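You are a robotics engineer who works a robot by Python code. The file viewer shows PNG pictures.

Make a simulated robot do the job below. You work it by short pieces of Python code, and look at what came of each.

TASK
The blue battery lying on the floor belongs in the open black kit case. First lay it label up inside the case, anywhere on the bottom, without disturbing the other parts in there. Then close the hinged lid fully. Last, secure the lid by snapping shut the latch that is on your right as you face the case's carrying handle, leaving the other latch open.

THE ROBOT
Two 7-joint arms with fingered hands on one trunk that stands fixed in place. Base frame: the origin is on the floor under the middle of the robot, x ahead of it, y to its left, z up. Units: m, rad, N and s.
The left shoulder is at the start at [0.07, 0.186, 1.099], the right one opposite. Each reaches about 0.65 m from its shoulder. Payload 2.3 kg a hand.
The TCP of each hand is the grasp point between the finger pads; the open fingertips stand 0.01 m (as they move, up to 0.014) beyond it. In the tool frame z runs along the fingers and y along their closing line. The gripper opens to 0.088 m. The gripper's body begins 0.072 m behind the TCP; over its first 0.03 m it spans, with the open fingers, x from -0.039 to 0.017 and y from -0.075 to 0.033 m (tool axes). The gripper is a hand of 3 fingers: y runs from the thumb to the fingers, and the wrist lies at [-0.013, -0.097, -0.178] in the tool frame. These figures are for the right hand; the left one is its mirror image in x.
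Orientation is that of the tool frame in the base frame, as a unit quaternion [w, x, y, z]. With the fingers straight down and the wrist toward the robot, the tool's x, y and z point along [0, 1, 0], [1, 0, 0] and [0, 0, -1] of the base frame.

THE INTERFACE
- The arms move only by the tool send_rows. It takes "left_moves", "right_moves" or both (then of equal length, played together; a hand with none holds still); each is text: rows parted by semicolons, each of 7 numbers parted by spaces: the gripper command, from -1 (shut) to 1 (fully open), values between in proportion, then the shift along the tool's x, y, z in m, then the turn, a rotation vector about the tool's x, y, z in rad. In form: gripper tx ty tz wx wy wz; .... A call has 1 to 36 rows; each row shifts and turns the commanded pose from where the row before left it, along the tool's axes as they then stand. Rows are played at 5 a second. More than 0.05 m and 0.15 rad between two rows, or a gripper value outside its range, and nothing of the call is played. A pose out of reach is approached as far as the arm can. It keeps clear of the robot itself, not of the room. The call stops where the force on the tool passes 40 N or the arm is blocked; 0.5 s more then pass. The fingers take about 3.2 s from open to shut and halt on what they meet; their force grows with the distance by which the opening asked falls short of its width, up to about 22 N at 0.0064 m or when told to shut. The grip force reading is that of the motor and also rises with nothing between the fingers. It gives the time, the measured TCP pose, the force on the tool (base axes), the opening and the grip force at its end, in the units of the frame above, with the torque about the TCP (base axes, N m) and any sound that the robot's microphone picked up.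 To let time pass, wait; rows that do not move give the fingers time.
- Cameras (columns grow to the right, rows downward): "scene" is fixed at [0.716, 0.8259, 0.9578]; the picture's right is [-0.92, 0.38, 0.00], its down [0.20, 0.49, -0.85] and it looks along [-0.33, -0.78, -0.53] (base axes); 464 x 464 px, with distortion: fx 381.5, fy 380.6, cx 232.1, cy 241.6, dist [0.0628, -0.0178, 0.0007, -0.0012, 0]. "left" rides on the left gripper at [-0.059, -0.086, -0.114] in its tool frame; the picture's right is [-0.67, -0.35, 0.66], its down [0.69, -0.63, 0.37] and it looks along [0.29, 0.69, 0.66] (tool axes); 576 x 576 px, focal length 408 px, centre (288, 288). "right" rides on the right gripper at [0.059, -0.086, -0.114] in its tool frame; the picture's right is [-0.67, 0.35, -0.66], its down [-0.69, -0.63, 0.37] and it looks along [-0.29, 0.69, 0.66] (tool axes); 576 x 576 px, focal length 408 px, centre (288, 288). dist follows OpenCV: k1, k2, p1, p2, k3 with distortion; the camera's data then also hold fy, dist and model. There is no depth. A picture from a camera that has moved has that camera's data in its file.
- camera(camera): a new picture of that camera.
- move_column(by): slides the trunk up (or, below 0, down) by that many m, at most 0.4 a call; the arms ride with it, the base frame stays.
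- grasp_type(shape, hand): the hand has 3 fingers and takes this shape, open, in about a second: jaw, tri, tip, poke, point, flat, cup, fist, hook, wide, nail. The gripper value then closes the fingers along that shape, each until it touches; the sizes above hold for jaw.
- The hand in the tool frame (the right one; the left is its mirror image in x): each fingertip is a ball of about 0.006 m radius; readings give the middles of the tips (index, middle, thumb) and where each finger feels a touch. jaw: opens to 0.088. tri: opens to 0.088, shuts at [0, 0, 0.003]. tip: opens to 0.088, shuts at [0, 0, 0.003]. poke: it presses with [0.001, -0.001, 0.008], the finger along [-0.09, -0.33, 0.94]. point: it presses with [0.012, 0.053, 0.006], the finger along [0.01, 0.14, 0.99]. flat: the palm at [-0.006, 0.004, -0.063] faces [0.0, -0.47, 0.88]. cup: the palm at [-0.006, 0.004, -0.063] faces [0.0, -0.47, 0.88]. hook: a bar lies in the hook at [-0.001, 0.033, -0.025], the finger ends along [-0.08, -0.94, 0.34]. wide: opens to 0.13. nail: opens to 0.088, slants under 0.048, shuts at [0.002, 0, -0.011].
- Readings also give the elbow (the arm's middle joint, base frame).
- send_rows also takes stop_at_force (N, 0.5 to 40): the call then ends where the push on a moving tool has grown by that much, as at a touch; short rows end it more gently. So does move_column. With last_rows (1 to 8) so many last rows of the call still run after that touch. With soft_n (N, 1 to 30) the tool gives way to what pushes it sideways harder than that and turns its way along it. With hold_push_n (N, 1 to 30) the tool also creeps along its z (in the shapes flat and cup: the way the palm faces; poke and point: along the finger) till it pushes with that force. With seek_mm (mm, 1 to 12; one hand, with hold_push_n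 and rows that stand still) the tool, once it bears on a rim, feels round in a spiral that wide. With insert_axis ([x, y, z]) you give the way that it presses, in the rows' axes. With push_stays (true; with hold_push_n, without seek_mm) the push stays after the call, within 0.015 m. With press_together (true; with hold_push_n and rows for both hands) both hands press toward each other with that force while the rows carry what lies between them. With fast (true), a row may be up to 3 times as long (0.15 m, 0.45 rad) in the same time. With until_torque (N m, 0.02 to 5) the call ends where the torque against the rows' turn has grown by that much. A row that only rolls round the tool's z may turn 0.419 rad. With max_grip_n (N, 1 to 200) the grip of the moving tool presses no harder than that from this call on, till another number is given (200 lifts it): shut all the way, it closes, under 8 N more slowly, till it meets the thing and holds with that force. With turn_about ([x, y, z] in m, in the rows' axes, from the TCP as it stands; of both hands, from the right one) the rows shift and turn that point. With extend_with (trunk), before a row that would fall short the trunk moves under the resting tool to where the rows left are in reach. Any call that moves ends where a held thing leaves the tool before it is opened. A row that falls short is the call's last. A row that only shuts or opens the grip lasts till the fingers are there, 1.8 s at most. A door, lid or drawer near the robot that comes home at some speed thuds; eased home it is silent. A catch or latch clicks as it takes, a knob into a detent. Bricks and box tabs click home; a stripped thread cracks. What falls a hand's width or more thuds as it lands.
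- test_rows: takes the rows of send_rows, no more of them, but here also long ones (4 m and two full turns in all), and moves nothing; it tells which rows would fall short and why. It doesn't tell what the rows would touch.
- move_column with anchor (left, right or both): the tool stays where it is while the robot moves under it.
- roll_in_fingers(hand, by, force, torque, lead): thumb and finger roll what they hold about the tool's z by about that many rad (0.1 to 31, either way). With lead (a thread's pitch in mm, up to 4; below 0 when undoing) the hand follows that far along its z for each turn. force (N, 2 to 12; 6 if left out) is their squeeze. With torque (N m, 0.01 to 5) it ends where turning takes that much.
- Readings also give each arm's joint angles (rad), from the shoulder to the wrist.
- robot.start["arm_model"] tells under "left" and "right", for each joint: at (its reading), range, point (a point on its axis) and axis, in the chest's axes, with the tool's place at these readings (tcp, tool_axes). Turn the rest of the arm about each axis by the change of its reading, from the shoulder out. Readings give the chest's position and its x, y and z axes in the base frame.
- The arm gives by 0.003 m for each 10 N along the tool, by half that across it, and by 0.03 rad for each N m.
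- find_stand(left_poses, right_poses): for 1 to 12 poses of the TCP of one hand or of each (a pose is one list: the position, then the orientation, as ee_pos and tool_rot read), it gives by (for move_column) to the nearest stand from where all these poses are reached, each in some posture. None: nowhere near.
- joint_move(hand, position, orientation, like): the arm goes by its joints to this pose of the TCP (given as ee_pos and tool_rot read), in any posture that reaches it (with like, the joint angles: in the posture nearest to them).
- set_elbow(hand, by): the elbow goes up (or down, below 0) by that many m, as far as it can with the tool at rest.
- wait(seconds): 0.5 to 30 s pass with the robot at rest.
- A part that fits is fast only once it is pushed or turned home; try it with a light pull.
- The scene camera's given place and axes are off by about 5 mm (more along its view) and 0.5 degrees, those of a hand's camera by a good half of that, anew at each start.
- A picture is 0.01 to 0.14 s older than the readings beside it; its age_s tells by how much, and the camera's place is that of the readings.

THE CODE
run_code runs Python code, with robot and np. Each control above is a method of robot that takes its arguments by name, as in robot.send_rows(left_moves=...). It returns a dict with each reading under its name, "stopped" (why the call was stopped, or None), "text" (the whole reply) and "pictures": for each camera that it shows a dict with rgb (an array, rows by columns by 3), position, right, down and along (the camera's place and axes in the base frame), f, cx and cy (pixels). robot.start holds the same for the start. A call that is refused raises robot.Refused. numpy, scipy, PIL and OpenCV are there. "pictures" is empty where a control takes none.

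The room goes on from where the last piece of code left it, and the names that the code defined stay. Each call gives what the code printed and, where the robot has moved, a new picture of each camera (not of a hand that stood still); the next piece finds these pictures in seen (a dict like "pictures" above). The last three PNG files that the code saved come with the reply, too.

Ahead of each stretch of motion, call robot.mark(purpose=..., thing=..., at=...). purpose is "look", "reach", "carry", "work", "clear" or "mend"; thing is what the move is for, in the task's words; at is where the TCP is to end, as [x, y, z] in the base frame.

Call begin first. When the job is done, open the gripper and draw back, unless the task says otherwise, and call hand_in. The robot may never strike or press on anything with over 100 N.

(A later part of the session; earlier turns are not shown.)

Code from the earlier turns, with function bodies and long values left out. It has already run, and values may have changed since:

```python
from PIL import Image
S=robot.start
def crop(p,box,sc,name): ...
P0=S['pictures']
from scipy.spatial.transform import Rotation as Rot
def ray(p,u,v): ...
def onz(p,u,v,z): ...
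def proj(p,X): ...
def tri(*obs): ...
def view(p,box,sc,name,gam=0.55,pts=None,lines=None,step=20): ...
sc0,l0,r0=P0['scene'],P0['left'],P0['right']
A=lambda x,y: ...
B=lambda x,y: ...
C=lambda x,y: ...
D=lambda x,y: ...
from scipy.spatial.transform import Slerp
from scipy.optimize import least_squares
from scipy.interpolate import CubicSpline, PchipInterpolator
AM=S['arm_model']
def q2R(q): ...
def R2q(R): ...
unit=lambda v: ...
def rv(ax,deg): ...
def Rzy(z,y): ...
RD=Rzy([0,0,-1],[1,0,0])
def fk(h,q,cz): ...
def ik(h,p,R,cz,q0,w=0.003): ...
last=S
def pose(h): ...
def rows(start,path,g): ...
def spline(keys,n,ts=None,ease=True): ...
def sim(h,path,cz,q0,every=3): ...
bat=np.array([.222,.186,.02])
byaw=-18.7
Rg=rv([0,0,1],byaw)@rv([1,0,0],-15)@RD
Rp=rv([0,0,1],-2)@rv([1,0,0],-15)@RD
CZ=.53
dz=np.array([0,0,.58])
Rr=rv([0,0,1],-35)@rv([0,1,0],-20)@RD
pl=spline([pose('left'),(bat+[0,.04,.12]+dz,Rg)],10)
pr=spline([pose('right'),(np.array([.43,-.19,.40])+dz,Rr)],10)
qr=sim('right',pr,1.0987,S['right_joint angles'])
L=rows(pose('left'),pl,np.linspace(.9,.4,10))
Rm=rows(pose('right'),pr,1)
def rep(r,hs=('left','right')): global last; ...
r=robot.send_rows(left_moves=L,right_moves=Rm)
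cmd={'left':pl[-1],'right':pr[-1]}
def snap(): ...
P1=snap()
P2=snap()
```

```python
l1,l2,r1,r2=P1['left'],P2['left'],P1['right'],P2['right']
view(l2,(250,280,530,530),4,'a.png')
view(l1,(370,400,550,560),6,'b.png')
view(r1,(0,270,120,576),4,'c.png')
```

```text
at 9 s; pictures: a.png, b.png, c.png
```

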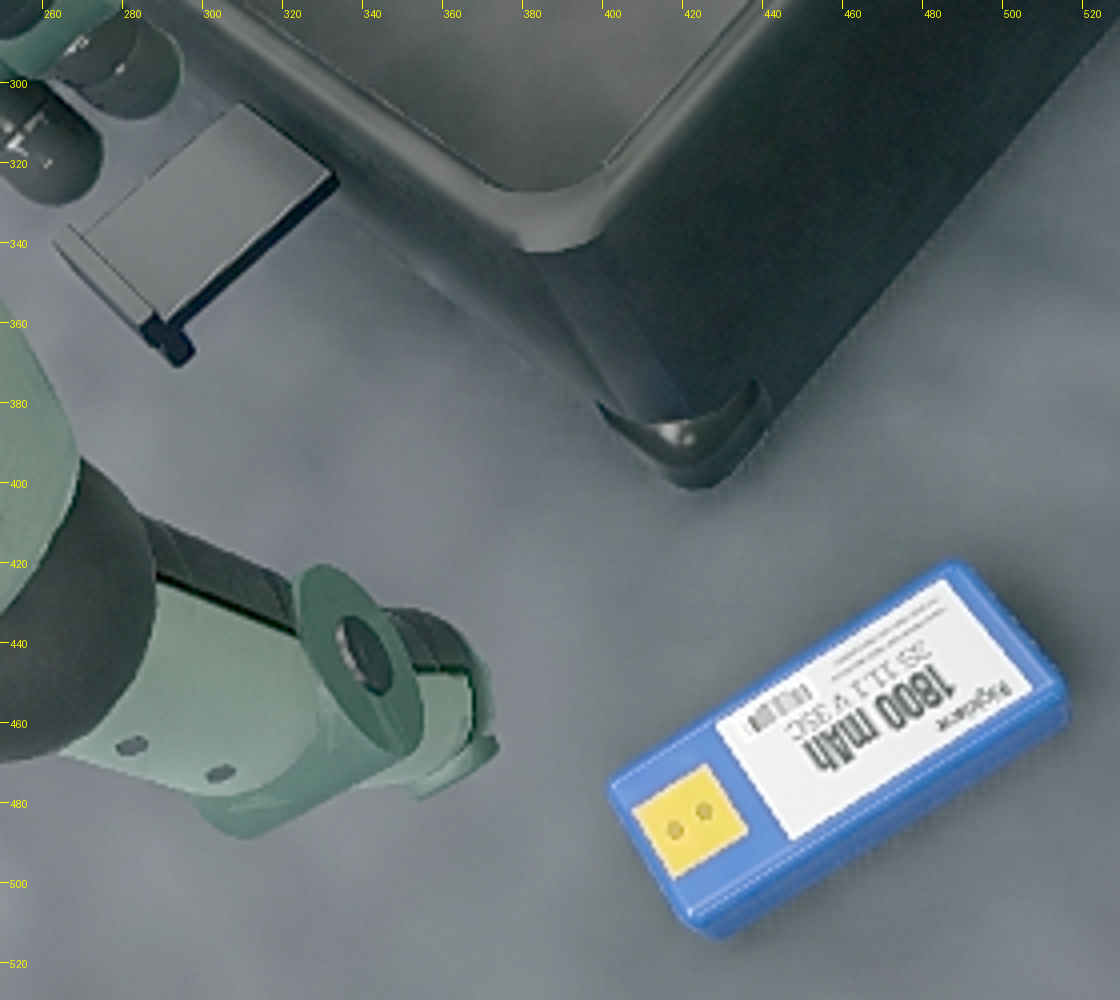

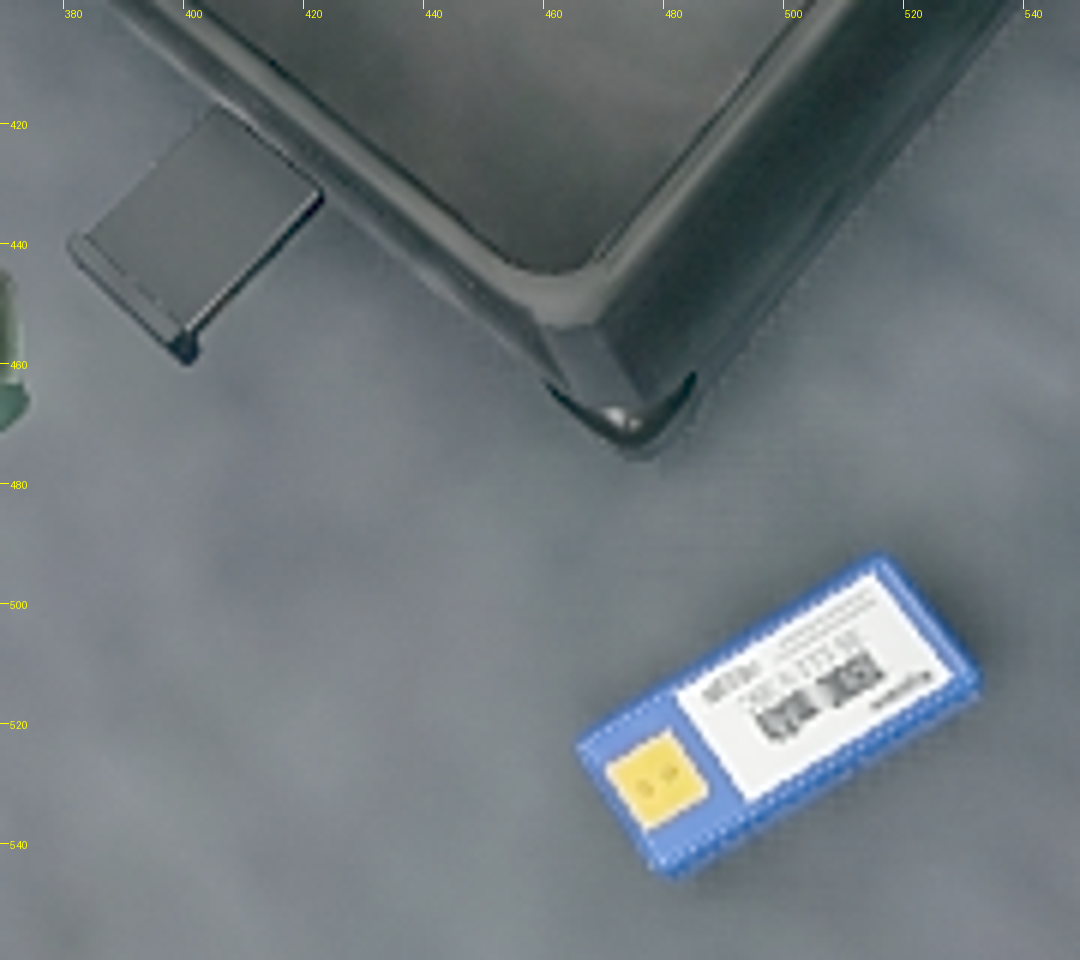

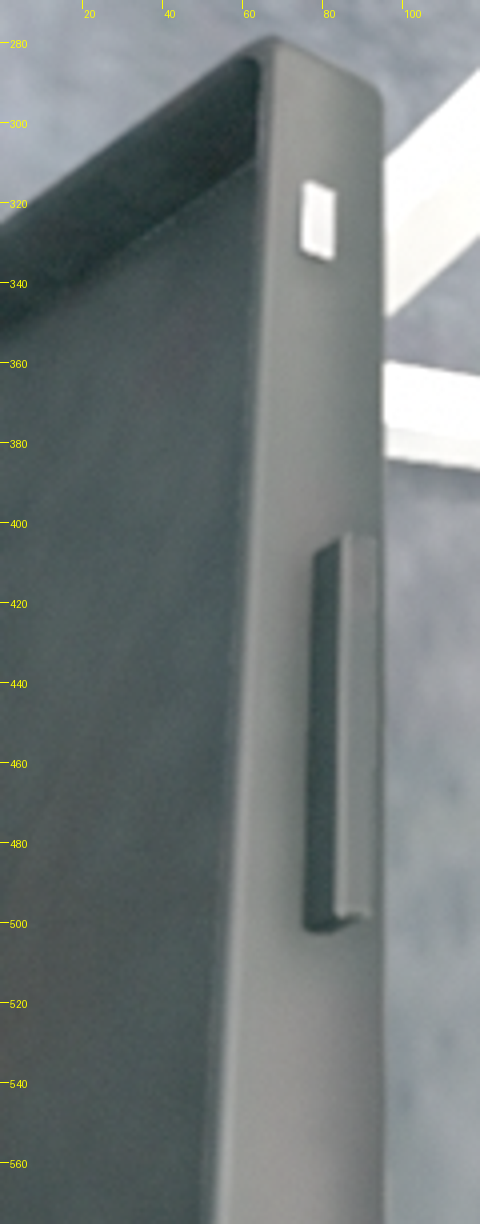

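```python
E=lambda x,y:(l2,250+x/4-.5,280+y/4-.5)
F=lambda x,y:(l1,370+x/6-.5,400+y/6-.5)
G=lambda x,y:(r1,x/4-.5,270+y/4-.5)
for n,o in dict(la=(E(716,722),F(674,693),D(350,397)),lb=(E(793,840),F(750,802),D(470,392)),lc=(E(1033,687),F(952,677),D(410,185)),ld=(E(944,579),F(875,572),D(295,193)),
  yel=(E(690,821),F(657,780),D(428,450)),
  l2a=(E(53,241),F(66,246),B(350,1120)),l2b=(E(139,332),F(165,347)),l2c=(E(241,102),F(222,103),B(437,1072),A(806,823)),l2d=(E(332,172),F(320,192),B(482,1124),A(850,811)),
  lip=(E(178,368),F(187,366),B(397,1178)),
  corner=(E(555,252),F(562,328),A(925,752)),cornerin=(E(540,190),F(550,272)),
  tabn=(G(336,915),(r0,326.5,488.5),(sc0,150.3,147.5)),tabf=(G(342,536),(sc0,110.5,151.7),(r2,315,215)),
  tabn2=(G(372,917),(r0,331.5,493)),tabnb=(G(303,930),(r0,318,489)),tabfb=(G(314,553),(r2,303,222)),
  strike=(G(319,220),A(161,114),(r2,268,141)),
  ).items(): print(n,*tri(*o))
for z in (.02,.025,.03): print([onz(*E(x,y),z) for x,y in [(608,785),(688,922),(1065,685),(955,558)]])
# partition far edge
for pp,u,v in [(r2,445,532),(r2,540,497),(r1,330,574),(r1,535,499),(sc0,153,150),(sc0,140,10)]:
    o,d=ray(pp,u,v); print(o,d[:2]/abs(d[1]))
```

```text
la [0.2482 0.2138 0.0417] [array([-0.6, -2.1]), array([ 0. , -1.3]), array([1.1, 0.6])]
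lb [0.2213 0.2226 0.0421] [array([-0.2, -1.4]), array([-0.2, -1. ]), array([0.8, 0.4])]
lc [0.2028 0.1654 0.0458] [array([ 0.2, -2.1]), array([-0.4, -0.7]), array([0.8, 0.4])]
ld [0.2291 0.1561 0.0432] [array([ 0.3, -3.2]), array([-0.5, -0.9]), array([1.1, 0.7])]
yel [0.2396 0.2342 0.0426] [array([-0.5, -2. ]), array([ 0. , -1.1]), array([1. , 0.5])]
l2a [0.4146 0.2333 0.1281] [array([ 1.1, -0.1]), array([ 0. , -1.1]), array([-1.1,  0.9])]
l2b [0.3743 0.2367 0.1295] [array([-0.3,  0.3]), array([ 0.1, -0.2])]
l2c [0.4073 0.172  0.1237] [array([-0.6, -4.4]), array([ 0.2, -1.4]), array([0.5, 1.6]), array([0.9, 1.6])]
l2d [0.371  0.1738 0.1233] [array([-1.1, -4.2]), array([ 0.4, -1.7]), array([0.6, 1.8]), array([0.9, 1.5])]
lip [0.3781 0.2365 0.1014] [array([0.9, 0.3]), array([-0.7, -1.2]), array([-0.1,  1. ])]
corner [0.2978 0.1639 0.147 ] [array([-0.7, -5.4]), array([ 0.1, -2.2]), array([2.1, 1.7])]
cornerin [0.3064 0.1574 0.1461] [array([ 0.4, -0.3]), array([-0.2,  0.1])]
tabn [ 0.5032 -0.3382  0.577 ] [array([-0.5,  0.9]), array([ 1.8, -0.8]), array([0.3, 0.4])]
tabf [ 0.6208 -0.3466  0.5728] [array([1.1, 0.6]), array([0.3, 1.3]), array([ 2.4, -3.1])]
tabn2 [ 0.5063 -0.3556  0.5659] [array([-0.1, -0.3]), array([0.1, 0.4])]
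tabnb [ 0.5067 -0.343   0.5534] [array([0.8, 0.8]), array([-0.2, -1.1])]
tabfb [ 0.6231 -0.3459  0.5558] [array([0.6, 0.5]), array([-0.5, -0.7])]
strike [ 0.7519 -0.3458  0.5619] [array([0.4, 1. ]), array([0., 1.]), array([ 2. , -2.3])]
[array([0.2631, 0.2423, 0.02  ]), array([0.2319, 0.2524, 0.02  ]), array([0.202 , 0.1584, 0.02  ]), array([0.2342, 0.1489, 0.02  ])]
[array([0.2615, 0.2421, 0.025 ]), array([0.2307, 0.2522, 0.025 ]), array([0.2012, 0.1592, 0.025 ]), array([0.2329, 0.1498, 0.025 ])]
[array([0.26 , 0.242, 0.03 ]), array([0.2296, 0.2519, 0.03  ]), array([0.2004, 0.1601, 0.03  ]), array([0.2317, 0.1507, 0.03  ])]
[ 0.3637 -0.072   0.6597] [-0.0208 -1.    ]
[ 0.3637 -0.072   0.6597] [-0.0208 -1.    ]
[ 0.3634 -0.071   1.058 ] [-0.0188 -1.    ]
[ 0.3634 -0.071   1.058 ] [-0.0203 -1.    ]
[0.716  0.8259 0.9578] [-0.1885 -1.    ]
[0.716  0.8259 0.9578] [-0.1972 -1.    ]
at 9 s; pictures: none, as the robot has not moved
```

```python
rep(robot.move_column(by=-0.17))
P3=snap()
```

```text
t 11.3 stopped None chest [0.0026, -0.0005, 0.5281] {}
left [0.2211, 0.2258, 0.1488] [0.076, 0.805, 0.579, -0.105] F [0.6, 0.3, 0.2] w 0.063 0.1 elb [0.264, 0.3019, 0.4949] q [1.504, 0.492, -0.321, 2.115, -0.99, 1.293, -0.007]
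right [0.4269, -0.1904, 0.4099] [0.153, 0.874, 0.455, 0.079] F [-0.7, 0.6, 0.0] w 0.0877 0.0 elb [0.1909, -0.1751, 0.7242] q [2.67, -0.002, 0.354, 2.234, 1.239, 0.911, -0.585]
at 11 s; pictures: scene, right, left
```

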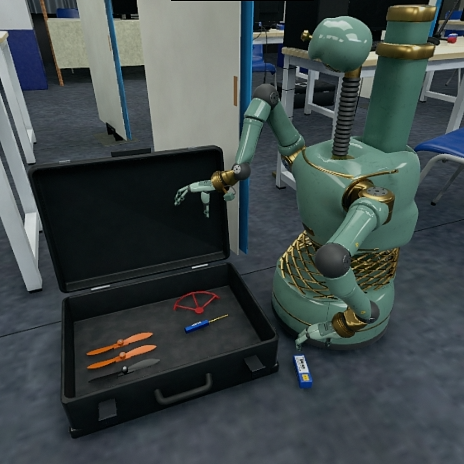

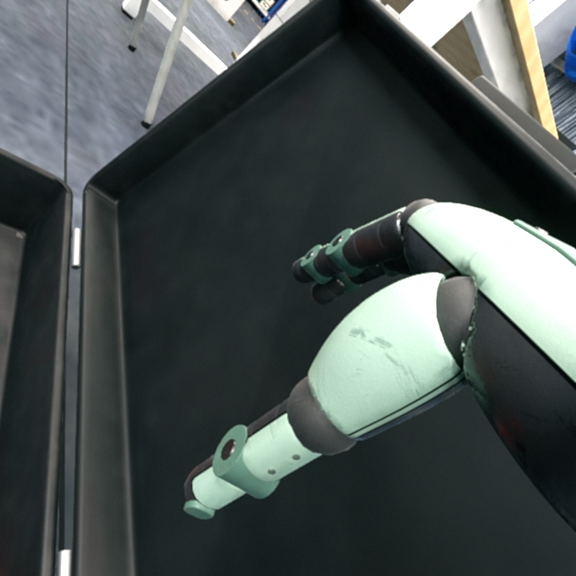

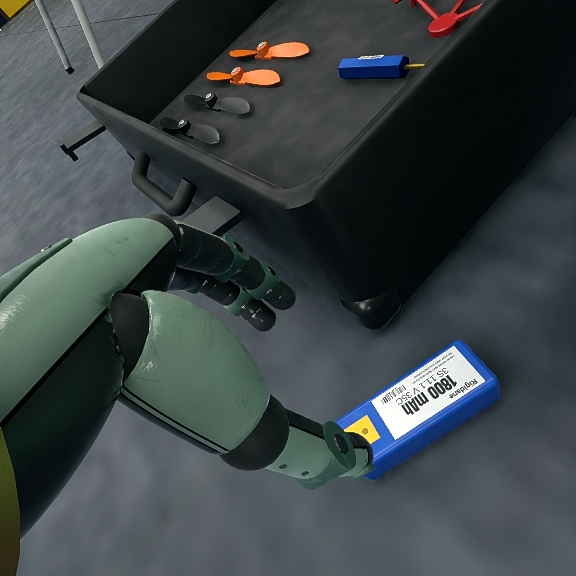

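```python
l3,r3,sc3=P3['left'],P3['right'],P3['scene']
def tips(h):
    p,R=pose(h); return [p+R@np.array(t) for t in last[h+'_fingertips']]
view(l3,(230,260,510,500),4,'a.png',pts=tips('left'))
view(l3,(40,0,490,250),3,'b.png')
view(l2,(130,0,576,250),3,'c.png')
print(last['left_fingertips'])
```

```text
[[-0.0049, 0.0372, 0.0031], [0.0091, 0.036, 0.0035], [-0.0003, -0.0377, 0.0036]]
at 11 s; pictures: a.png, b.png, c.png
```

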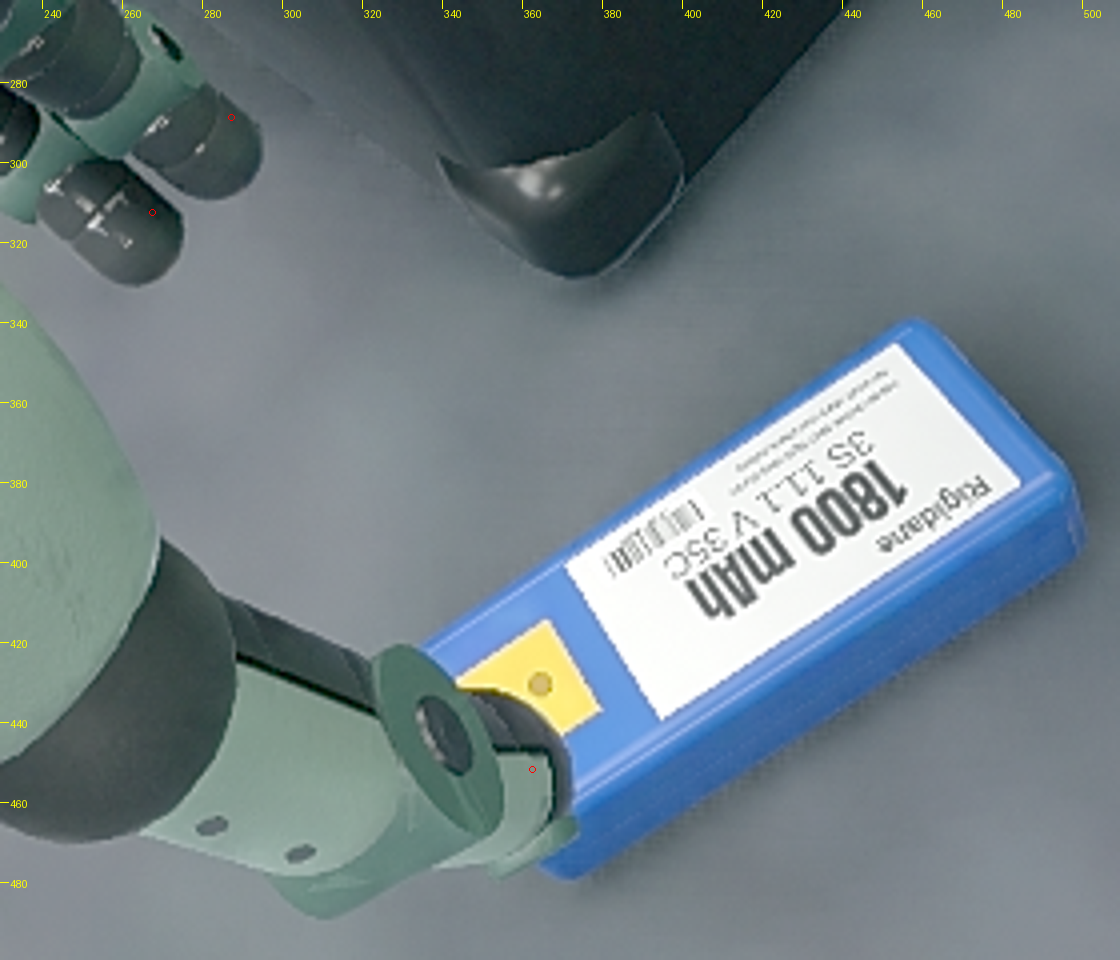

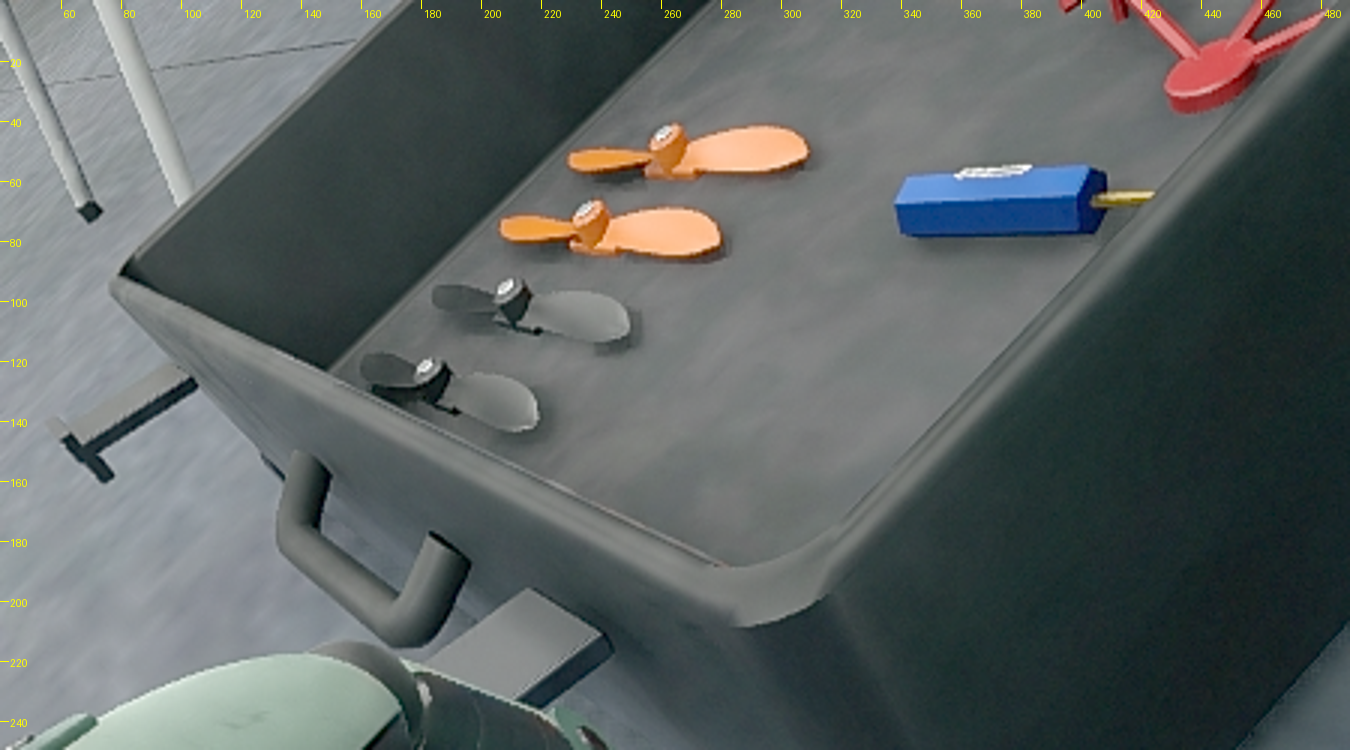

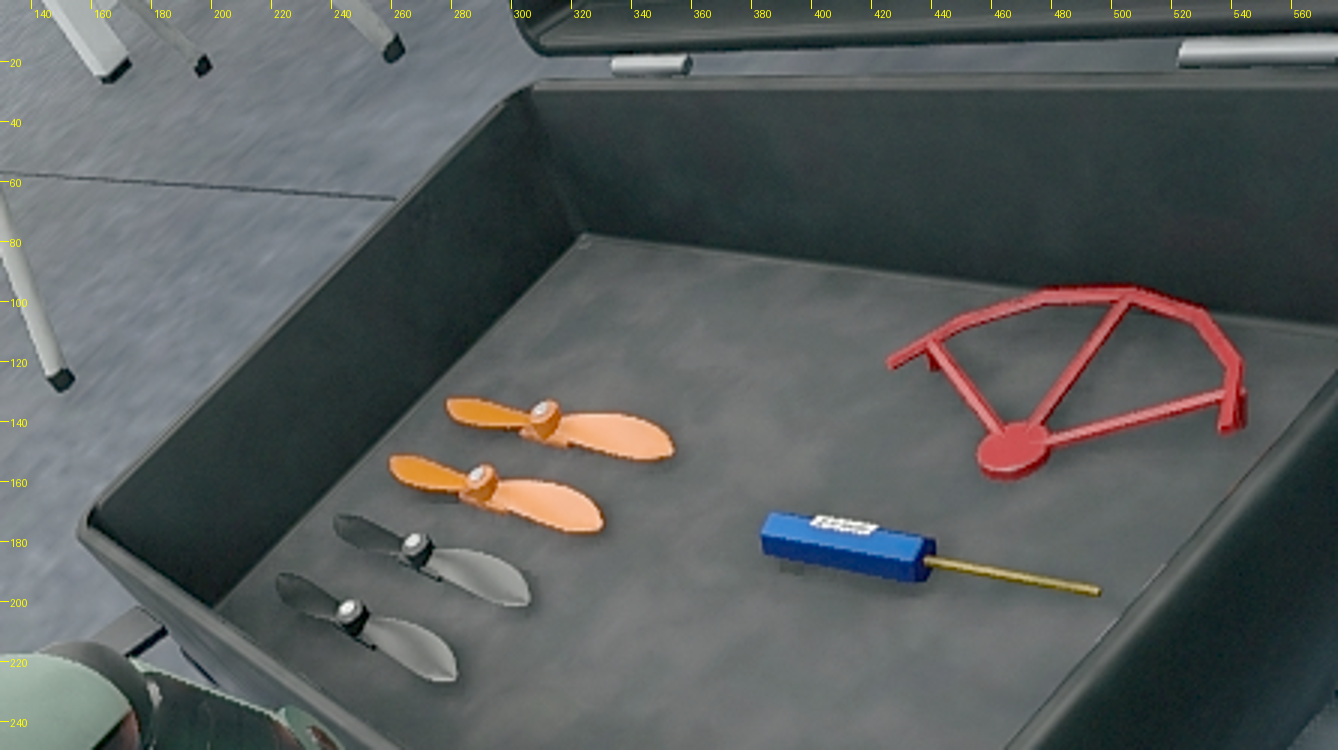

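```python
view(l1,(160,160,576,400),3,'a.png')
view(r3,(0,0,360,576),2,'b.png',pts=tips('right'))
view(r2,(0,0,480,576),2,'c.png')
```

```text
at 11 s; pictures: a.png, b.png, c.png
```

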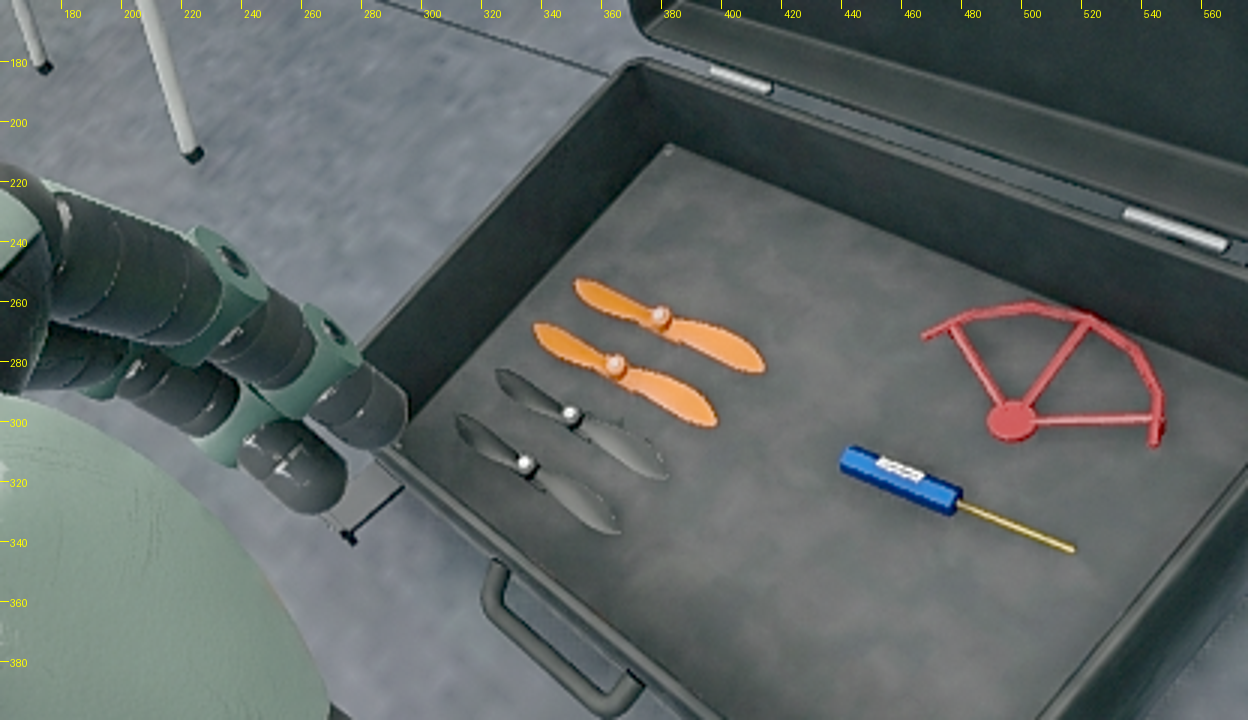

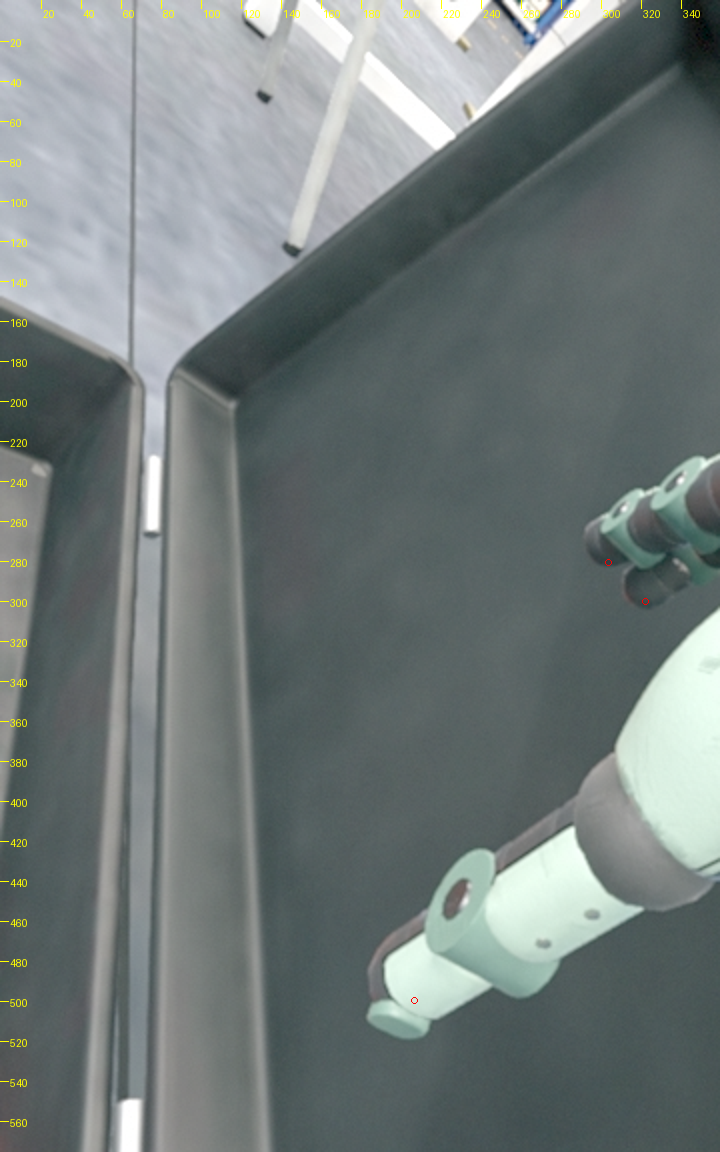

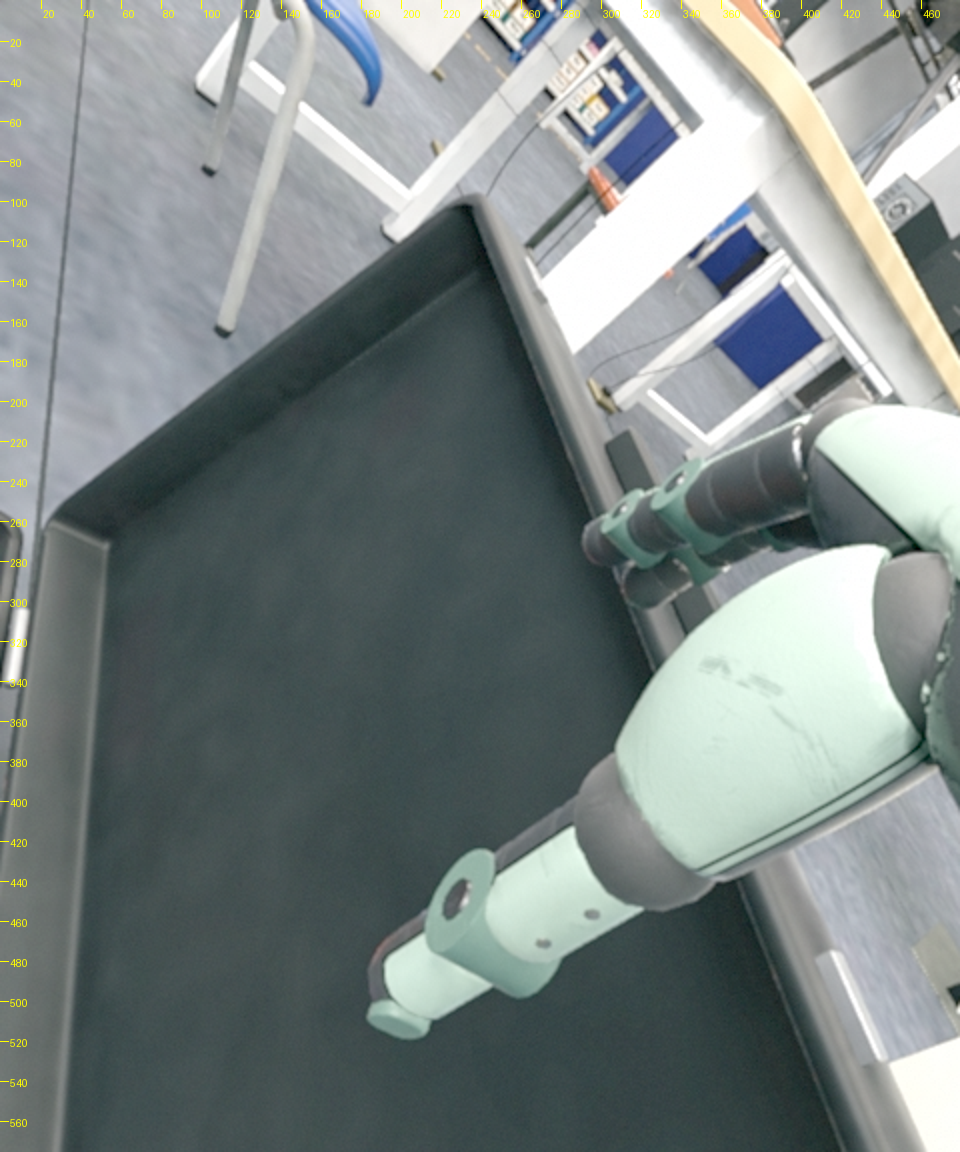

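```python
mk=lambda p,x0,y0,s:(lambda x,y:(p,x0+x/s-.5,y0+y/s-.5))
H=mk(l3,230,260,4); I=mk(l3,40,0,3); J=mk(l2,130,0,3); K=mk(l1,160,160,3); M=mk(r3,0,0,2); N=mk(r2,0,0,2)
for PP in (P0,P1,P2,P3):
    for c in PP: PP[c]['cam']=c
OBS=dict(hub1=[A(361,762),B(425,575),C(339,452),I(662,133),J(541,409),K(660,315)],
 hub2=[A(369,808),B(365,622),C(280,401),I(585,209),J(478,474),K(615,364)],
 hub3=[A(378,857),B(309,669),C(219,348),I(506,287),J(414,542),K(570,413)],
 hub4=[B(255,713),C(156,294),I(425,367),J(348,610),K(526,463)],
 red=[A(646,647),C(103,837),I(1210,69),J(1012,447),K(1011,419)],
 sdtip=[A(749,666),J(1100,592),K(1075,550)],
 floorBL=[A(193,690),B(468,369),C(578,467),J(583,234),K(668,144),M(52,465)],
 hA1=[A(256,574),C(610,517),J(612,65),K(711,72),M(154,456),N(22,609)],
 hA2=[A(324,562),C(568,577),J(688,65),K(771,89),M(151,534),N(13,686)],
 hB1=[A(619,497),C(297,962),J(1180,53),K(1125,213),M(130,1100)],hB2=[A(677,486),C(218,1075),K(1227,246)],
 la=[E(716,722),F(674,693),D(350,397),H(565,565)],lb=[E(793,840),F(750,802),D(470,392),H(661,720)],lc=[E(1033,687),F(952,677),D(410,185),H(1021,485)],ld=[E(944,579),F(875,572),D(295,193),H(895,343)],
 l2a=[E(53,241),F(66,246),B(350,1120)],l2c=[E(241,102),B(437,1072),A(806,823),I(531,588)],l2d=[E(332,172),F(320,192),B(482,1124),A(850,811),I(604,632)],
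 l2dlow=[E(340,184),I(614,650)],
 l1a=[B(48,740),C(98,45),I(46,425)],l1lip=[I(105,483),K(350,546),B(78,778)],
 foot1=[(l0,360.5,131.5),(r0,231,178),J(62,379),K(194,154),M(292,248),N(224,331),(r1,44.5,247.5)],
 foot2=[(l0,308.5,91.5),(r0,280,129),I(91,211),K(45,67)],
 foot3=[J(393,48),M(264,96),N(209,171),(l1,313,118)],
 tabn=[G(336,915),(r0,326.5,488.5),(sc0,150.3,147.5)],tabf=[G(342,536),(sc0,110.5,151.7),N(628,429)],
 tabnb=[G(303,930),(r0,318,489)],tabfb=[G(314,553),N(606,446)],tabn2=[G(372,917),(r0,331.5,493)],
 strike=[G(319,220),A(161,114),N(535,280)],
 )
TIPS=[(l3,tips('left')[0],263.3,319),(l3,tips('left')[1],283.5,297.5),(r3,tips('right')[0],323,291.5),(r3,tips('right')[1],304,270)]
CI={'scene':0,'left':1,'right':2}
def cor(p,cal=None,c=None):
    cal=CAL if cal is None else cal; k=cal[CI[c or p['cam']]]
    Rm=np.c_[p['right'],p['down'],p['along']]; R2=Rm@Rot.from_rotvec(k[3:]).as_matrix()
    return {**p,'position':p['position']+Rm@k[:3],'right':R2[:,0],'down':R2[:,1],'along':R2[:,2]}
def ba():
    names=list(OBS); X0=np.array([tri(*OBS[n])[0] for n in names])
    sig=np.array([[.005,.005,.008,.009,.009,.009],[.003]*3+[.005]*3,[.003]*3+[.005]*3])
    def f(x):
        cal=x[:18].reshape(3,6); X=x[18:].reshape(-1,3); cache={}; out=[(cal/sig).ravel()]
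        def cc(p):
            if id(p) not in cache: cache[id(p)]=cor(p,cal)
            return cache[id(p)]
        for n,Xi in zip(names,X):
            for p,u,v in OBS[n]: out.append((proj(cc(p),Xi)-[u,v])/.6)
            if n.startswith('foot'): out.append([(Xi[2]-.007)/.004])
        for p,T,u,v in TIPS: out.append((proj(cc(p),T)-[u,v])/(3 if p['cam']!='scene' else .7))
        return np.concatenate(out)
    s=least_squares(f,np.r_[np.zeros(18),X0.ravel()],loss='soft_l1',x_scale=.01,max_nfev=40)
    return s.x[:18].reshape(3,6)
CAL=ba(); print(CAL)
ctri=lambda *o: tri(*[(cor(p),u,v) for p,u,v in o])
XP={}
for n in OBS: XP[n],e=ctri(*OBS[n]); print(n,XP[n],np.abs(e).max())
for p,T,u,v in TIPS: print(proj(cor(p),T)-[u,v])
```

```text
[[-0.005   0.0049  0.0027 -0.0047  0.0044  0.0061]
 [ 0.0022 -0.0022 -0.0008  0.0062  0.003   0.0111]
 [ 0.0024  0.0042  0.0044 -0.0064 -0.0028  0.0001]]
hub1 [ 0.7124 -0.0899  0.0574] 0.9
hub2 [ 0.7147 -0.035   0.0578] 0.9
hub3 [0.7163 0.0201 0.0582] 0.5
hub4 [0.7182 0.0749 0.0583] 0.6
red [ 0.4401 -0.1384  0.0452] 1.4
sdtip [ 0.359  -0.0741  0.0477] 0.4
floorBL [ 0.8379 -0.2485  0.0462] 0.9
hA1 [ 0.7638 -0.2629  0.1488] 0.9
hA2 [ 0.7056 -0.2635  0.1448] 1.3
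hB1 [ 0.4254 -0.2521  0.1447] 1.9
hB2 [ 0.3652 -0.2504  0.1428] 0.6
la [0.2515 0.212  0.0261] 1.4
lb [0.2242 0.2212 0.0262] 1.3
lc [0.2044 0.1624 0.0282] 1.4
ld [0.2314 0.1529 0.0265] 1.0
l2a [0.4149 0.2289 0.1304] 0.7
l2c [0.4115 0.1688 0.114 ] 0.8
l2d [0.3747 0.1707 0.1129] 0.8
l2dlow [0.375  0.1706 0.107 ] 0.6
l1a [0.7919 0.2119 0.1316] 1.5
l1lip [0.7601 0.2168 0.1067] 0.5
foot1 [ 0.8135 -0.0776  0.4137] 293.1
foot2 [ 1.9183 -0.0306  0.0163] 0.8
foot3 [ 1.109  -0.3164  0.2396] 50.0
tabn [ 0.5014 -0.3474  0.5656] 1.1
tabf [ 0.6188 -0.3524  0.5645] 0.4
tabnb [ 0.4998 -0.3424  0.558 ] 0.9
tabfb [ 0.6184 -0.3505  0.5512] 0.7
tabn2 [ 0.4995 -0.355   0.57  ] 0.7
strike [ 0.7503 -0.3515  0.5539] 0.4
[ 17.9396 -22.4213]
[-21.4414  22.8241]
[-22.915  -23.0578]
[15.2195 18.7386]
at 11 s; pictures: none, as the robot has not moved
```

```python
OBS['foot1']=[(l0,360.5,131.5),(r0,231,178),J(62,379),K(194,154)]
OBS['foot3']=[J(393,48),(l1,313,118),M(292,248),N(224,331),(r1,44.5,247.5)]
OBS['foot4']=[J(203,66),M(264,96),N(209,171)]
TIPS=[(l3,tips('left')[1],263.3,319),(l3,tips('left')[0],283.5,297.5),(r3,tips('right')[1],323,291.5),(r3,tips('right')[0],304,270)]
CAL=ba(); print(CAL)
for n in OBS: XP[n],e=ctri(*OBS[n]); print(n,XP[n],np.abs(e).max())
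for p,T,u,v in TIPS: print(proj(cor(p),T)-[u,v])
cz=lambda o,z: onz(cor(o[0]),o[1],o[2],z)
cs=[cz(E(x,y),.024) for x,y in [(606,785),(688,922),(1067,685),(955,556)]]; print(cs,np.mean(cs,0))
print('bottom',cz(H(572,882),0.001),cz(H(1088,545),0.001),'top',cz(H(915,316),.024),cz(H(1070,470),.024))
print('bumper',cz(H(580,278),0),cz(H(684,188),0),cz(H(842,0),0))
view(cor(sc3),(150,160,400,400),4,'a.png',pts=tips('left')+tips('right'))
```

```text
[[-0.0031  0.0032  0.0009 -0.0067  0.001   0.0038]
 [ 0.0023 -0.003   0.0001  0.0033  0.0006  0.0075]
 [-0.0008  0.003   0.0032 -0.0039  0.001  -0.0001]]
hub1 [ 0.7154 -0.088   0.0565] 0.9
hub2 [ 0.7175 -0.033   0.0569] 0.8
hub3 [0.7189 0.0221 0.0573] 0.6
hub4 [0.721  0.077  0.0569] 0.6
red [ 0.4427 -0.1371  0.0448] 1.3
sdtip [ 0.3612 -0.0736  0.047 ] 0.5
floorBL [ 0.8422 -0.2468  0.0448] 0.6
hA1 [ 0.7676 -0.2616  0.1475] 0.8
hA2 [ 0.7092 -0.2623  0.1436] 0.9
hB1 [ 0.428  -0.2506  0.1445] 1.5
hB2 [ 0.3681 -0.249   0.1427] 0.4
la [0.2523 0.212  0.0254] 1.1
lb [0.2249 0.2211 0.0255] 1.4
lc [0.2054 0.1622 0.0275] 1.5
ld [0.2325 0.1528 0.0258] 0.8
l2a [0.416  0.2298 0.1294] 0.9
l2c [0.4128 0.1695 0.1134] 0.8
l2d [0.3759 0.1712 0.1124] 0.8
l2dlow [0.3759 0.1712 0.1067] 0.6
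l1a [0.7947 0.2145 0.1304] 1.6
l1lip [0.7614 0.2193 0.1058] 0.4
foot1 [ 1.4627 -0.0238  0.0111] 0.6
foot2 [ 1.9355 -0.025   0.011 ] 0.4
foot3 [ 1.4541 -0.5345  0.0137] 1.0
tabn [ 0.504  -0.347   0.5645] 0.4
tabf [ 0.6221 -0.3518  0.5641] 0.4
tabnb [ 0.5034 -0.3441  0.5532] 1.1
tabfb [ 0.6213 -0.3496  0.551 ] 0.5
tabn2 [ 0.503  -0.3566  0.5656] 0.4
strike [ 0.7539 -0.3507  0.5538] 0.3
foot4 [ 1.9101 -0.5318  0.0175] 0.5
[-0.6906  1.9539]
[-1.538  -0.3011]
[1.2363 0.8129]
[1.4278 2.2172]
[array([0.2637, 0.2391, 0.024 ]), array([0.2325, 0.2491, 0.024 ]), array([0.2018, 0.1558, 0.024 ]), array([0.2341, 0.146 , 0.024 ])] [0.233  0.1975 0.024 ]
bottom [0.2295 0.2495 0.001 ] [0.2004 0.1585 0.001 ] top [0.2335 0.1474 0.024 ] [0.2023 0.1562 0.024 ]
bumper [0.299  0.1664 0.    ] [0.294  0.1401 0.    ] [0.2936 0.0902 0.    ]
at 11 s; pictures: a.png
```

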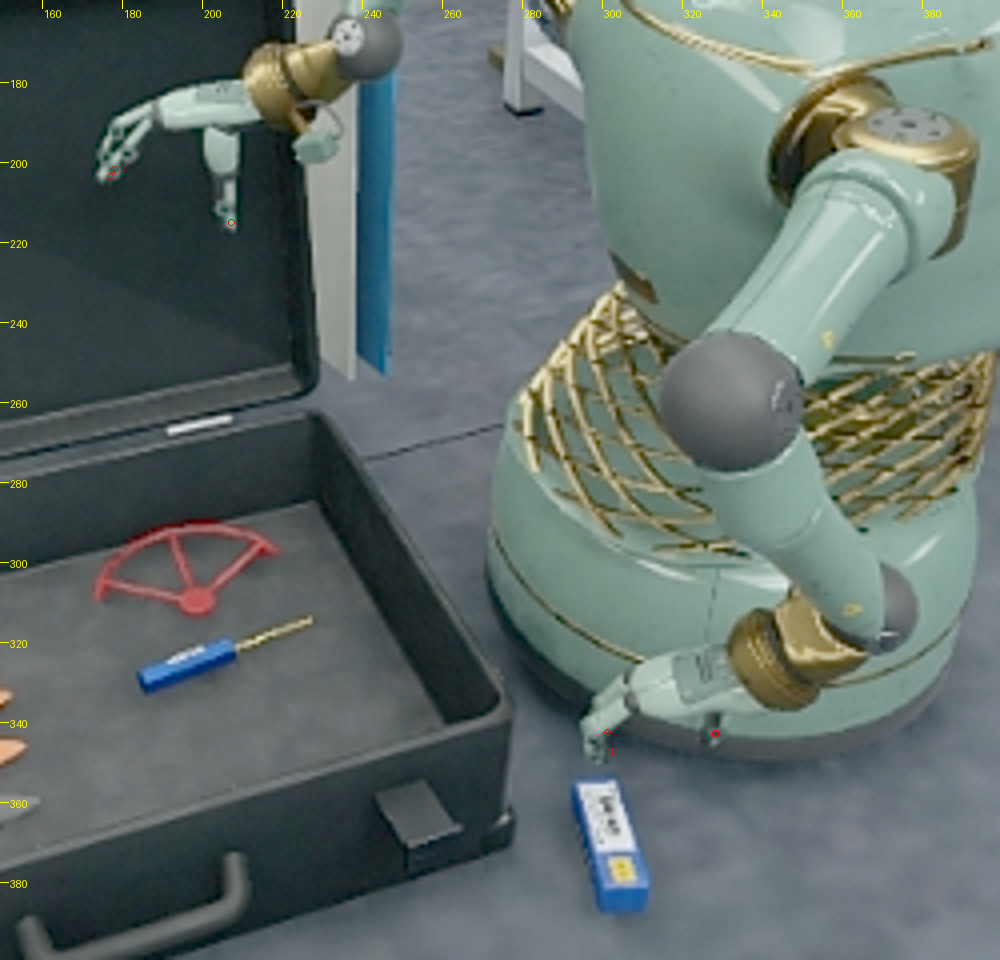

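```python
def go(h,keys,n,g,ts=None,start=None,test=False,ease=True,**kw):
    st=start or pose(h); path=spline([st]+[(np.array(p,float),R) for p,R in keys],n,ts,ease)
    txt=rows(st,path,g)
    t=robot.test_rows(**{h+'_moves':txt})['text']
    if test or 'every row is in reach' not in t:
        print(t); sim(h,path,last['chest position'][2],last[h+'_joint angles']); return None
    r=robot.send_rows(**{h+'_moves':txt},**kw); cmd[h]=path[-1]; rep(r,[h]); return r
bat=np.array([.2325,.1975,.017])
robot.mark(purpose='reach',thing='blue battery',at=bat.tolist())
r=go('left',[(bat-Rg[:,2]*.05,Rg),(bat,Rg)],10,.4)
```

```text
t 14.2 stopped None chest [0.0025, -0.0006, 0.5284] {"left joints allow a turn about the tool's z of": [1.222, -3.316]}
left [0.2319, 0.1972, 0.0163] [0.076, 0.805, 0.579, -0.107] F [-0.2, -0.6, 0.2] w 0.063 0.0 elb [0.2325, 0.2655, 0.3839] q [0.946, 0.354, 0.012, 1.386, -0.833, 1.098, 0.166]
at 14 s; pictures: scene, left
```

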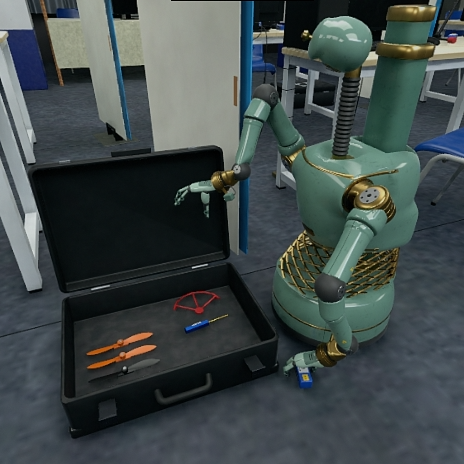

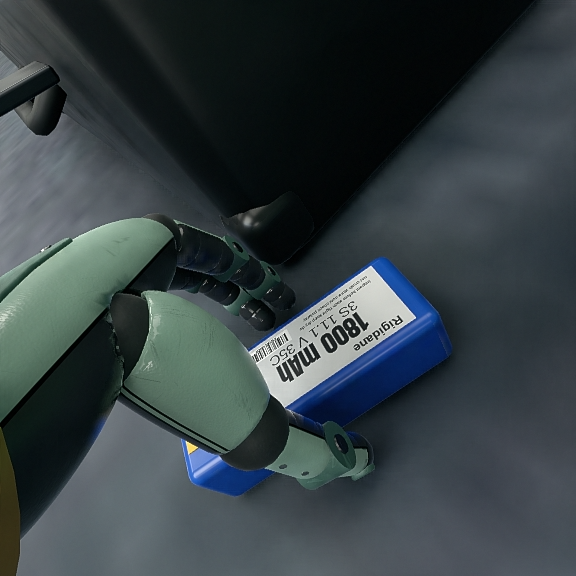

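```python
P4=dict(seen)
r=robot.send_rows(left_moves='-1 0 0 0 0 0 0',max_grip_n=15); rep(r,['left']); print(r['left_fingertips'])
```

```text
t 16.3 stopped None chest [0.0025, -0.0006, 0.5284] {'left_mean force': [-0.35, -0.1, -0.07], 'left_touch': [[-0.0051, 0.014, 0.0026], [0.0094, 0.0143, 0.0029], [0.0001, -0.0218, 0.0017]], 'right_mean force': [0.05, 0.0, -0.3], "left joints allow a turn about the tool's z of": [1.222, -3.316]}
left [0.2317, 0.1972, 0.0162] [0.077, 0.805, 0.579, -0.107] F [0.0, -0.2, 0.8] w 0.0287 15.3 elb [0.2325, 0.2655, 0.3839] q [0.944, 0.354, 0.012, 1.386, -0.833, 1.1, 0.166]
[[-0.005, 0.0178, 0.0037], [0.0092, 0.0177, 0.0031], [0.0004, -0.0262, 0.0015]]
at 16 s; pictures: scene, left
```

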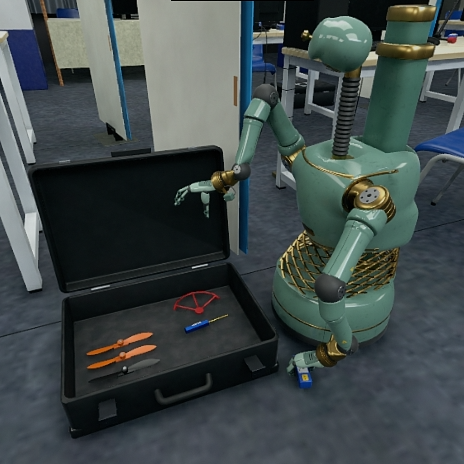

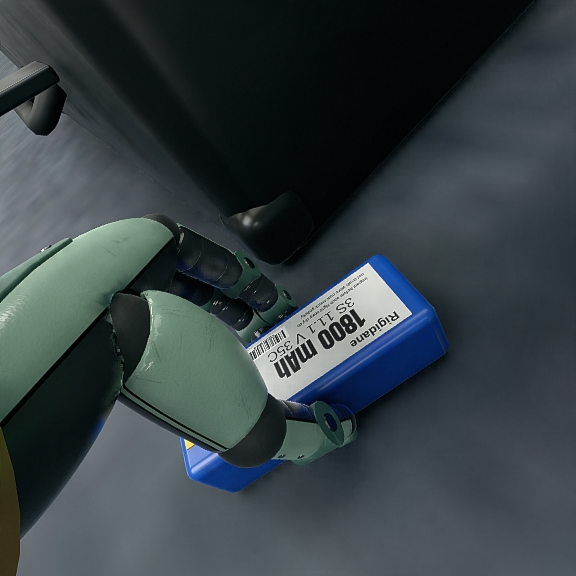

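```python
put=np.array([.425,.05,.053])
robot.mark(purpose='carry',thing='blue battery',at=put.tolist())
Rmid=lambda a:rv([0,0,1],a)@rv([1,0,0],-15)@RD
r=go('left',[([.232,.197,.10],Rg),([.25,.188,.18],Rmid(-16)),([.32,.13,.203],Rmid(-9)),([.405,.062,.18],Rmid(-3)),([.425,.05,.125],Rp),([.425,.05,.072],Rp)],26,-1)
print(r['left_touch'])
```

```text
t 21.9 stopped None chest [0.0024, -0.0014, 0.5276] {'left_touch': [[-0.0051, 0.0136, 0.0025], [0.0092, 0.0131, 0.0028], [0.0004, -0.0219, 0.0031]], "left joints allow a turn about the tool's z of": [0.873, -0.524]}
left [0.4251, 0.0507, 0.0714] [0.088, 0.716, 0.686, -0.095] F [0.1, 0.2, -2.1] w 0.0277 14.8 elb [0.2833, 0.1527, 0.4436] q [1.293, -0.12, 0.164, 1.159, -0.079, 0.525, 0.131]
[[-0.0051, 0.0136, 0.0025], [0.0092, 0.0131, 0.0028], [0.0004, -0.0219, 0.0031]]
at 22 s; pictures: scene, left
```

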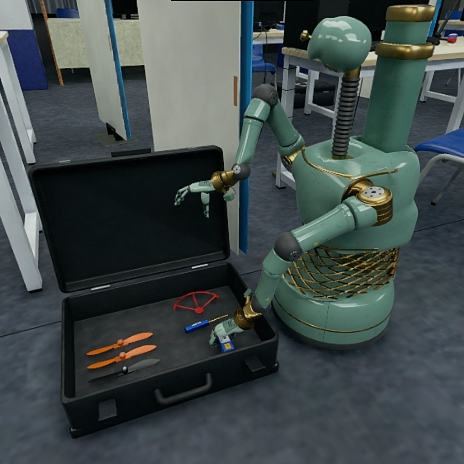

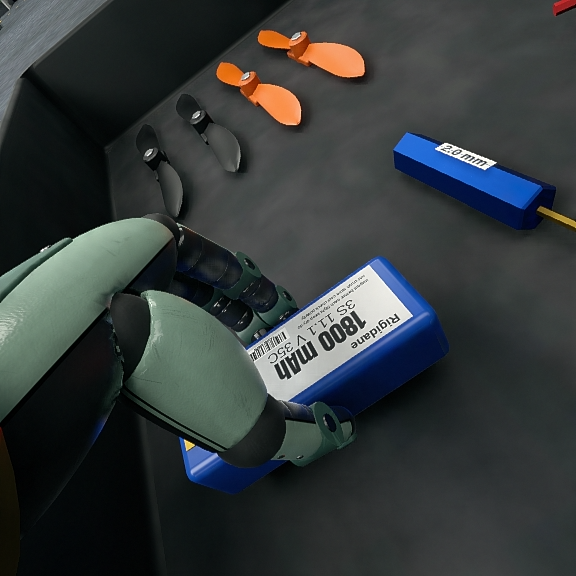

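```python
P5=dict(seen)
r=go('left',[([.425,.05,.047],Rp)],10,-1,ease=False,stop_at_force=3)
print(r['text'])
```

```text
t 24.3 stopped stopped in row 9 (left hand): the force on the tool changed by as much as was asked; the commanded pose now lies on the row's line, as far along as the tool got chest [0.0021, -0.0014, 0.5276] {'left_touch': [[-0.0043, 0.0124, 0.0039], [0.01, 0.013, 0.0032], [0.0006, -0.0227, 0.0027]], "left joints allow a turn about the tool's z of": [0.349, -0.349], 'stopped in row 9 (left hand)': "the force on the tool changed by as much as was asked; the commanded pose now lies on the row's line, as far along as the tool got"}
left [0.424, 0.0512, 0.0564] [0.09, 0.714, 0.688, -0.092] F [-0.2, -0.5, 0.7] w 0.0275 14.6 elb [0.2751, 0.1521, 0.4264] q [1.204, -0.122, 0.162, 1.033, -0.091, 0.492, 0.134]
t: 24.3
left_ee_pos: [0.424, 0.0512, 0.0564]
left_tool_rot: [0.09, 0.714, 0.688, -0.092]
left_contact_force: [-0.2, -0.5, 0.7]
left_ft_torque: [-0.02, -0.04, -0.01]
left_width: 0.0275
left_finger_force: 14.6
left_shape: jaw
left_fingertips: [[-0.005, 0.0178, 0.0037], [0.0109, 0.0168, 0.0027], [0.0004, -0.0254, 0.0029]]
left_touch: [[-0.0043, 0.0124, 0.0039], [0.01, 0.013, 0.0032], [0.0006, -0.0227, 0.0027]]
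left_joint angles: [1.204, -0.122, 0.162, 1.033, -0.091, 0.492, 0.134]
left_elbow: [0.2751, 0.1521, 0.4264]
right_ee_pos: [0.4276, -0.192, 0.409]
right_tool_rot: [0.153, 0.874, 0.455, 0.079]
right_contact_force: [0.0, 0.3, 0.5]
right_ft_torque: [-0.01, 0.01, -0.01]
right_width: 0.0877
right_finger_force: 0.1
right_shape: jaw
right_fingertips: [[0.0044, 0.0493, 0.002], [-0.0094, 0.0505, 0.0031], [-0.0001, -0.0497, 0.0008]]
right_joint angles: [2.667, -0.003, 0.354, 2.236, 1.236, 0.913, -0.581]
right_elbow: [0.1955, -0.175, 0.722]
left joints allow a turn about the tool's z of: [0.349, -0.349]
trunk travel left (down, up): [-0.086, 0.754]
chest position: [0.0021, -0.0014, 0.5276]
chest axes: [[1.0, 0.0, -0.0046], [0.0, 1.0, 0.0004], [0.0046, -0.0004, 1.0]]
stopped in row 9 (left hand): the force on the tool changed by as much as was asked; the commanded pose now lies on the row's line, as far along as the tool got
at 24 s; pictures: scene, left
```

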